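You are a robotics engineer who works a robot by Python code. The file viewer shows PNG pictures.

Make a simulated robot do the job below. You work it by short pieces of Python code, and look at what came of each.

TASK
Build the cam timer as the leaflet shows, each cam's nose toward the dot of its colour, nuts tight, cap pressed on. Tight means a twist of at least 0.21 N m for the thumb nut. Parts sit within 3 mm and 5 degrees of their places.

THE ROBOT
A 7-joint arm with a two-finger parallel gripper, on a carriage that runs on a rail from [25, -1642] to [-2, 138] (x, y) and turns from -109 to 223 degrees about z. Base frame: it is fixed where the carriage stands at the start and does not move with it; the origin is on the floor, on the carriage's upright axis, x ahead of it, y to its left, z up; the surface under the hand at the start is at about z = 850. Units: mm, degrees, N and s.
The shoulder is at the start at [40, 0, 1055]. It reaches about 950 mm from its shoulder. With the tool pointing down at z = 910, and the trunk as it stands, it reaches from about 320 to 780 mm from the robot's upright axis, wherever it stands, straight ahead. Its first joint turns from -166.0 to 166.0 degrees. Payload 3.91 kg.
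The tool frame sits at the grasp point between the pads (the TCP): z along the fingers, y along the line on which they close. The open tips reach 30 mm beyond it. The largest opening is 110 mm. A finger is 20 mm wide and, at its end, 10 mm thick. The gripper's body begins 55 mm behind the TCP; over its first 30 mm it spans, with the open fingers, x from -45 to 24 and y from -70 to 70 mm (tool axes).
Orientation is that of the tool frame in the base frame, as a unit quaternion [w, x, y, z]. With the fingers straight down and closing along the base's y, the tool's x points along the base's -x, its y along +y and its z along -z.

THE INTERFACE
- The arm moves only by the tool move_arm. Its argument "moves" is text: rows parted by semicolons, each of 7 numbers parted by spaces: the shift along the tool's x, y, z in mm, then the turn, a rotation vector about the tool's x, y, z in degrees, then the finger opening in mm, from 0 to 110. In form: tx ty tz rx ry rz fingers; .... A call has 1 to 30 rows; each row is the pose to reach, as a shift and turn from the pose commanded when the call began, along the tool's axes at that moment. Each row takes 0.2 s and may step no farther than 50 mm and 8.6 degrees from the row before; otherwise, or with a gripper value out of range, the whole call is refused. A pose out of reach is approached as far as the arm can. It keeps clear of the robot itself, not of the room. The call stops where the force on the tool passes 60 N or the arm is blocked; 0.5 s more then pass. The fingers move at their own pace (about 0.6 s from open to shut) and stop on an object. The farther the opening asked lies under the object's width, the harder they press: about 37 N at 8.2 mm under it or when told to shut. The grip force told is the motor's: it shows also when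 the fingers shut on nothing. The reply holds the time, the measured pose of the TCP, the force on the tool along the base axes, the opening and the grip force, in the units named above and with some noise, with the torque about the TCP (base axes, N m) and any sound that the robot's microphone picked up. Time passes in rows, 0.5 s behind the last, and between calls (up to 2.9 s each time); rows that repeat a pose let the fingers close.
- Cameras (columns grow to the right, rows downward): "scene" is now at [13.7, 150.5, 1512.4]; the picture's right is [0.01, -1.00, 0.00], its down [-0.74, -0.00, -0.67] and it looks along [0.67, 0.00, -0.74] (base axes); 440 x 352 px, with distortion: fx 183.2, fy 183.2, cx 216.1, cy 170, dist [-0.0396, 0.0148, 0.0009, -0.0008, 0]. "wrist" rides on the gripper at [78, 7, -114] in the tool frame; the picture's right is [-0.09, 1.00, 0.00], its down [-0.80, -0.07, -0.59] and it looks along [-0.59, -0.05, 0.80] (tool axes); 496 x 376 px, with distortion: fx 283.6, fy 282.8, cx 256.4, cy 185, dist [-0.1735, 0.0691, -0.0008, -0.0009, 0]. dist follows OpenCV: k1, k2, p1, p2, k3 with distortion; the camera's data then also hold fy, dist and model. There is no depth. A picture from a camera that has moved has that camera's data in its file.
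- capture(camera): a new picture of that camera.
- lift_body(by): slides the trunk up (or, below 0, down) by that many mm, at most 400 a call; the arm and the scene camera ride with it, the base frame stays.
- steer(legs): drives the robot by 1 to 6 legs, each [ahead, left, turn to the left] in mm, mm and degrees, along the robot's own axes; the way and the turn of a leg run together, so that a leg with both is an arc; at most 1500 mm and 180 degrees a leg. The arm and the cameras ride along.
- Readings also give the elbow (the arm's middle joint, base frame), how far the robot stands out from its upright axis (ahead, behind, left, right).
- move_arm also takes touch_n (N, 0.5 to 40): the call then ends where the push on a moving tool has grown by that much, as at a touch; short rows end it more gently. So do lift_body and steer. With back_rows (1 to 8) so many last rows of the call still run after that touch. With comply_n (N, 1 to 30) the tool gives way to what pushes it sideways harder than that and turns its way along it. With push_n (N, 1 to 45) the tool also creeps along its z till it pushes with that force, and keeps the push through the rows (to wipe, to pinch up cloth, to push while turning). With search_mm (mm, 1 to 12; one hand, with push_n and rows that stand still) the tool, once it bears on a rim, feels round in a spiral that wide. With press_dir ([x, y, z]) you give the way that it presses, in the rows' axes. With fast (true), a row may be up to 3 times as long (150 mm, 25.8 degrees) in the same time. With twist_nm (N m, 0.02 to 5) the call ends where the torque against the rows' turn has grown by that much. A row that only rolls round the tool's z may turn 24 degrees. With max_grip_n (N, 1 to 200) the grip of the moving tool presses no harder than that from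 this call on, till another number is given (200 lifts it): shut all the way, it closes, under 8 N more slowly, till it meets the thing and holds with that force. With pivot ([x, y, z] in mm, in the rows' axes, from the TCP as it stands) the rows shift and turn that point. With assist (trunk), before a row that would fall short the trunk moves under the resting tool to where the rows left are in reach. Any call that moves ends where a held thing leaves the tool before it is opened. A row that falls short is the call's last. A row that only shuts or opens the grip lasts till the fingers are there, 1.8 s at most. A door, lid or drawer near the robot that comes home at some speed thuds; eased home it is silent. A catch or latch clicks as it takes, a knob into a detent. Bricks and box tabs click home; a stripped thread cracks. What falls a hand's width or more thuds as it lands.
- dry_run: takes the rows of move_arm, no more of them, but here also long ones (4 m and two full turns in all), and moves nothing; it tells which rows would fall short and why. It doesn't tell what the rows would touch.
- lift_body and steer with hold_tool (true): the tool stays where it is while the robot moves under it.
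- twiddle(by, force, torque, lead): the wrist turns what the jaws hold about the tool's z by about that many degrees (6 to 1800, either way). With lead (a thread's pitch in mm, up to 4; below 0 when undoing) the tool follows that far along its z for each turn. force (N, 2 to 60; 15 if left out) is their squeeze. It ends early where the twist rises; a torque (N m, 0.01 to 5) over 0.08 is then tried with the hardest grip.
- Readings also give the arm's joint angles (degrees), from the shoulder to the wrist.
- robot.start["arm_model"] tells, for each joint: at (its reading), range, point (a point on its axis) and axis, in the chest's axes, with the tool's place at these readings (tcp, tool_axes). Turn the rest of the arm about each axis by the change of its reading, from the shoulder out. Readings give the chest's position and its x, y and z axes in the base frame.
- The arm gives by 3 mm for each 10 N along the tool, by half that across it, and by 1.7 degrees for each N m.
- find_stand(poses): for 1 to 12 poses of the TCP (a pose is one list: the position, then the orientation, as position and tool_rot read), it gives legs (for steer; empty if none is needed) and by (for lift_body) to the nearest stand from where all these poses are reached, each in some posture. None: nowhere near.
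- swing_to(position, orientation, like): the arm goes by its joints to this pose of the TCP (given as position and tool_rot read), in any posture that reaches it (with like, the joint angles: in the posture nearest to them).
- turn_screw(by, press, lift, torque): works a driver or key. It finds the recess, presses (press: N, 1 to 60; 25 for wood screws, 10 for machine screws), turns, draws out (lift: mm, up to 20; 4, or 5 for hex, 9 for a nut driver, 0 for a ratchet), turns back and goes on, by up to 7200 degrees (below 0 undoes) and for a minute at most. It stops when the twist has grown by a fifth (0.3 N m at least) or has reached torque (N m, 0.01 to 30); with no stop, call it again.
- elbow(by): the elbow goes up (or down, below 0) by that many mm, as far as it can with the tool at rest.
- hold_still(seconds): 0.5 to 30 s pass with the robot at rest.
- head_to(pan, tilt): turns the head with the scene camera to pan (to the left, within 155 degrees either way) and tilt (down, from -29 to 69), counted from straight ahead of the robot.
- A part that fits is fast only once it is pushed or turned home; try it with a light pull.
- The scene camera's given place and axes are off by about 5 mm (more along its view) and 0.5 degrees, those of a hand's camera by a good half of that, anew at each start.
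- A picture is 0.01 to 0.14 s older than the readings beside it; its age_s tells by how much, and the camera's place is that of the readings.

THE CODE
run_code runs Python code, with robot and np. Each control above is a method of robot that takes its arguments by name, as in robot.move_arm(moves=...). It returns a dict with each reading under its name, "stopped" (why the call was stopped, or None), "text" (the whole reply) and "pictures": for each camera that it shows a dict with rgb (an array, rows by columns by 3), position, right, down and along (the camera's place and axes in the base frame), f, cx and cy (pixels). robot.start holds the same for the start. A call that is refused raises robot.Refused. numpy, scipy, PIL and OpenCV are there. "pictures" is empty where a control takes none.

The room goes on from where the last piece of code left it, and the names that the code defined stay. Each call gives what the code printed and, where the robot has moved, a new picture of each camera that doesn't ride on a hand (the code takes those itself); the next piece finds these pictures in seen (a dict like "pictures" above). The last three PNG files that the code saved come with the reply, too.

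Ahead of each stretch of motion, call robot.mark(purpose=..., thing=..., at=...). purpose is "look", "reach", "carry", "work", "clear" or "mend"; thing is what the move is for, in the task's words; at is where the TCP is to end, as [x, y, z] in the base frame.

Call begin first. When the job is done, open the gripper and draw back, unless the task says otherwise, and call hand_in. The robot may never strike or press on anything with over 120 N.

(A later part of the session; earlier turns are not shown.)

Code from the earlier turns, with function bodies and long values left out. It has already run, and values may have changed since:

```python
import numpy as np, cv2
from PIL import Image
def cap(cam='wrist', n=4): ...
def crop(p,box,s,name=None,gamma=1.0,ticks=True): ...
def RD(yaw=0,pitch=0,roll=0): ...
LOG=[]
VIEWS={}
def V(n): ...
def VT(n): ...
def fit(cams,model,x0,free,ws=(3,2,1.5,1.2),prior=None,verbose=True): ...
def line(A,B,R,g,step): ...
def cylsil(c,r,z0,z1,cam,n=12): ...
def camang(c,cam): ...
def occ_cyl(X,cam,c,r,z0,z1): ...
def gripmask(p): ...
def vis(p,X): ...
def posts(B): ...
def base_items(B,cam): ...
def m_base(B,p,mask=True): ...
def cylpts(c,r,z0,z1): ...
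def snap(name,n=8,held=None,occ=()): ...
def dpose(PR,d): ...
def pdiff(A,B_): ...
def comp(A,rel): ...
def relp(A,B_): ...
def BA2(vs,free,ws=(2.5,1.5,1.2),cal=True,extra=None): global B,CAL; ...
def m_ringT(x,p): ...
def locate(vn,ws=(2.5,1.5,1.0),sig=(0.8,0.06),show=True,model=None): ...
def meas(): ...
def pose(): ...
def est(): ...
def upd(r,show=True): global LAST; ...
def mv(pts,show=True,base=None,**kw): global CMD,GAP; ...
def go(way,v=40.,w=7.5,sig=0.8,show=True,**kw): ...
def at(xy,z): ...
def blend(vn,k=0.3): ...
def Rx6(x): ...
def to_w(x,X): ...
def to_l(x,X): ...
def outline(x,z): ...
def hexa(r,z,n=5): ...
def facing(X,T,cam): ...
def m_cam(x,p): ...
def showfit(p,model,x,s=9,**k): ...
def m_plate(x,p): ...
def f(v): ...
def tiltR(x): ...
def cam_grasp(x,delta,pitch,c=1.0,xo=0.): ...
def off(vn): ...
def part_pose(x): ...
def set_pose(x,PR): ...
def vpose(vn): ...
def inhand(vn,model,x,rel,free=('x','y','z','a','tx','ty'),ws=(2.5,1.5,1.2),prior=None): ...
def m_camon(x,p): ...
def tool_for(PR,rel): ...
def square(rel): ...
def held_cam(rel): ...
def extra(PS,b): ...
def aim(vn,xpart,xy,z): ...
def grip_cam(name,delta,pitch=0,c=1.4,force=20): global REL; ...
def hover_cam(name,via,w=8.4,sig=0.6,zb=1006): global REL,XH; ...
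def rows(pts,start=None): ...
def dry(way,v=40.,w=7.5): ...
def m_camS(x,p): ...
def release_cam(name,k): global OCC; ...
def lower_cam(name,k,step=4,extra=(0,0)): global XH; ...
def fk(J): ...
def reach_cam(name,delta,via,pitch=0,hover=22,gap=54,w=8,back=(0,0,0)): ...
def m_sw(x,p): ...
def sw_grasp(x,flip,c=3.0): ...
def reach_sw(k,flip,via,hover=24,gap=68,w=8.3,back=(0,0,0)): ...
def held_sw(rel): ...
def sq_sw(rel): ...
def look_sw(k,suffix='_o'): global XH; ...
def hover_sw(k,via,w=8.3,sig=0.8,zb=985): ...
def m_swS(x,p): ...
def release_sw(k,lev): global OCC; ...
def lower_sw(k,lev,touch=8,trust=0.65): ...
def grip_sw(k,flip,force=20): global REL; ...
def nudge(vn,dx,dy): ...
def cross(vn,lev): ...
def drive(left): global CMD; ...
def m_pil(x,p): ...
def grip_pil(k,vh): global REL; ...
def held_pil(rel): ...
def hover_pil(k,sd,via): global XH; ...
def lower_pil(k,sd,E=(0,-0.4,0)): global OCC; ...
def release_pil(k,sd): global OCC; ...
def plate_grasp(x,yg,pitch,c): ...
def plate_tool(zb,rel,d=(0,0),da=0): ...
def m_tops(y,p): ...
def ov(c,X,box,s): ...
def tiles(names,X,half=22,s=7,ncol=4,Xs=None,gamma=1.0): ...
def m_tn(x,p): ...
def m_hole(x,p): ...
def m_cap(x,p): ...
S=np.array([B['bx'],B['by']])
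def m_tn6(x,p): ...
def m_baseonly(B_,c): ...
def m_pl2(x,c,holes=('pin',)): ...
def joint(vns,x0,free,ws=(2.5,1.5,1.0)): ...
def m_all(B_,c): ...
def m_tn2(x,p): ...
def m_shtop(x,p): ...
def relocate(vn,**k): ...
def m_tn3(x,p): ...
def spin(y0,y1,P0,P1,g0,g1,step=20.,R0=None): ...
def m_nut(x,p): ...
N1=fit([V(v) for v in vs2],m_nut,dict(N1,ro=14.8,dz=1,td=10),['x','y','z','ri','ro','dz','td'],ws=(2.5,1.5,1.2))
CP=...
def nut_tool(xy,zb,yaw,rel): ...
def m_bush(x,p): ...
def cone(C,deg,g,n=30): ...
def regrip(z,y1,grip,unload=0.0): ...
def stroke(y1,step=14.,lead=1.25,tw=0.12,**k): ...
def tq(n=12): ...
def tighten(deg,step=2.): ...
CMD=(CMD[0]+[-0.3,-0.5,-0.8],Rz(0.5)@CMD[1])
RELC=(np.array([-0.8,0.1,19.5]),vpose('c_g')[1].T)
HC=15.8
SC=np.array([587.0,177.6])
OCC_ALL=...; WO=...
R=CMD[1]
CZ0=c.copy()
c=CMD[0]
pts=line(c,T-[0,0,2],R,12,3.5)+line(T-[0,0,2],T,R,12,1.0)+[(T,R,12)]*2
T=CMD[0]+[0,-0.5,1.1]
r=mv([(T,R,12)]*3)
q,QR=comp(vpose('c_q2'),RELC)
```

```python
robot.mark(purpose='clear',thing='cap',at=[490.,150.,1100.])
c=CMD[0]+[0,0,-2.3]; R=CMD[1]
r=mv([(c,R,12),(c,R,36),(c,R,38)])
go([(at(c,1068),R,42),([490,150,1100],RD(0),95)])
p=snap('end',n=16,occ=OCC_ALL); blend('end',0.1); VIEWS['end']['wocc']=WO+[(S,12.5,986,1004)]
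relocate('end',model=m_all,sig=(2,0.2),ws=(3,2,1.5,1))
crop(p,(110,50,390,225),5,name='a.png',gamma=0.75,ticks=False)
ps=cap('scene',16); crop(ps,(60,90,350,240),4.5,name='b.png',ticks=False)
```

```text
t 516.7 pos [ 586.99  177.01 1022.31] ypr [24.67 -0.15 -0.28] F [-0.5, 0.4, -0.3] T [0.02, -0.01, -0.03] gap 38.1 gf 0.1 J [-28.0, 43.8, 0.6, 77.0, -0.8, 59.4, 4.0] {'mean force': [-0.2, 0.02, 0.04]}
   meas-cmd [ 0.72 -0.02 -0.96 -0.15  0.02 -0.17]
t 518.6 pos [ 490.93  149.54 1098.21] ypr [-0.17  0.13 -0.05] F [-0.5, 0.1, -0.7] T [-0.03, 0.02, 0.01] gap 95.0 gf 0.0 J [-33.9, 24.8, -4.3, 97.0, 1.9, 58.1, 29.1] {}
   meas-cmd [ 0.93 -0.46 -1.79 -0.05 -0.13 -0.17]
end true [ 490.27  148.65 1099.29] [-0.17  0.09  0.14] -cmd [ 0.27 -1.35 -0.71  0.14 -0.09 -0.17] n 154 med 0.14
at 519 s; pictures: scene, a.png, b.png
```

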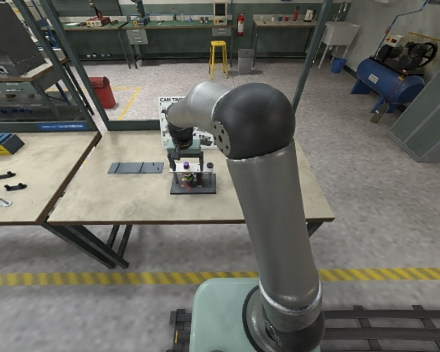

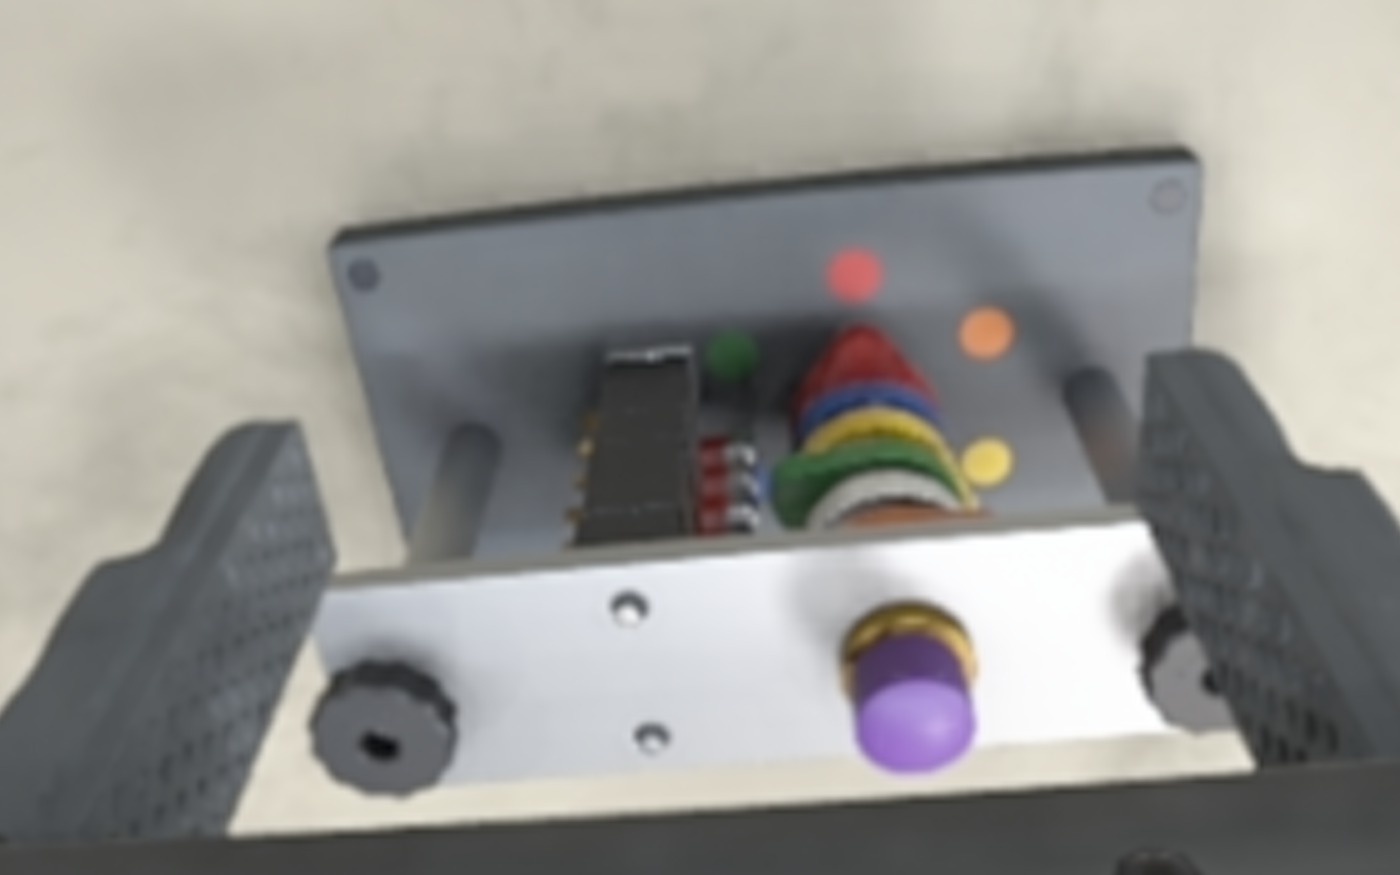

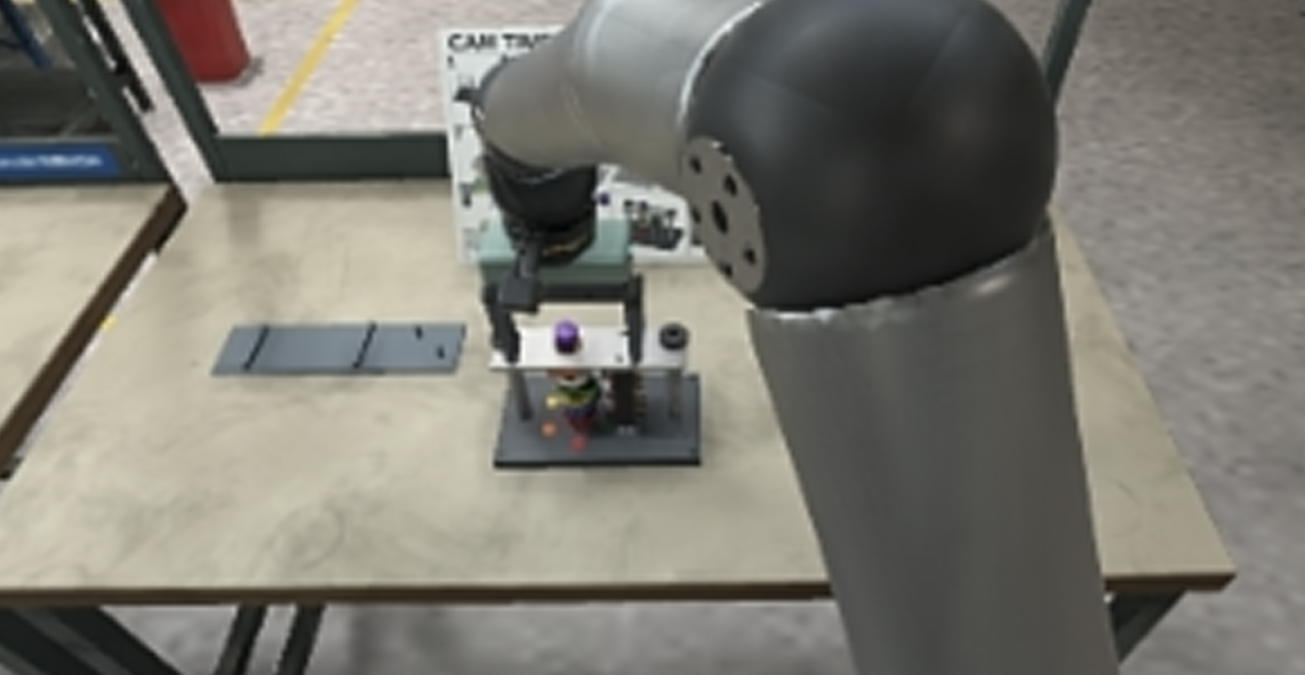

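```python
fit([V('end')],m_cap,dict(CP,x=587.1,y=177.3,z=1003.3,zb=987.7),['y','z','zb'],ws=(2,1.2))
fit([V('end'),V('c_o')],m_nut,dict(N1,x=588.3,y=69.1,z=995.3),['x','y','z'],ws=(2,1.2))
fit([V('c_o'),V('n1_4')],m_nut,dict(N1,x=586.2,y=239.4,z=995.5),['x','y','z'],ws=(2,1.2))
print([ (l['time'],l['heard']) for l in LOG if 'heard' in l])
print(max(np.linalg.norm(l['force']) for l in LOG))
```

```text
{'y': 176.52, 'z': 1004.12, 'zb': 986.06} n 31 med 0.18
{'x': 588.07, 'y': 69.24, 'z': 996.79} n 166 med 0.24
{'x': 586.45, 'y': 239.08, 'z': 996.56} n 132 med 0.32
[(512.9, 'snap')]
23.64170044645689
at 519 s; pictures: none, as the robot has not moved
```

Request:
hand_in()

```text
Handed in.
```

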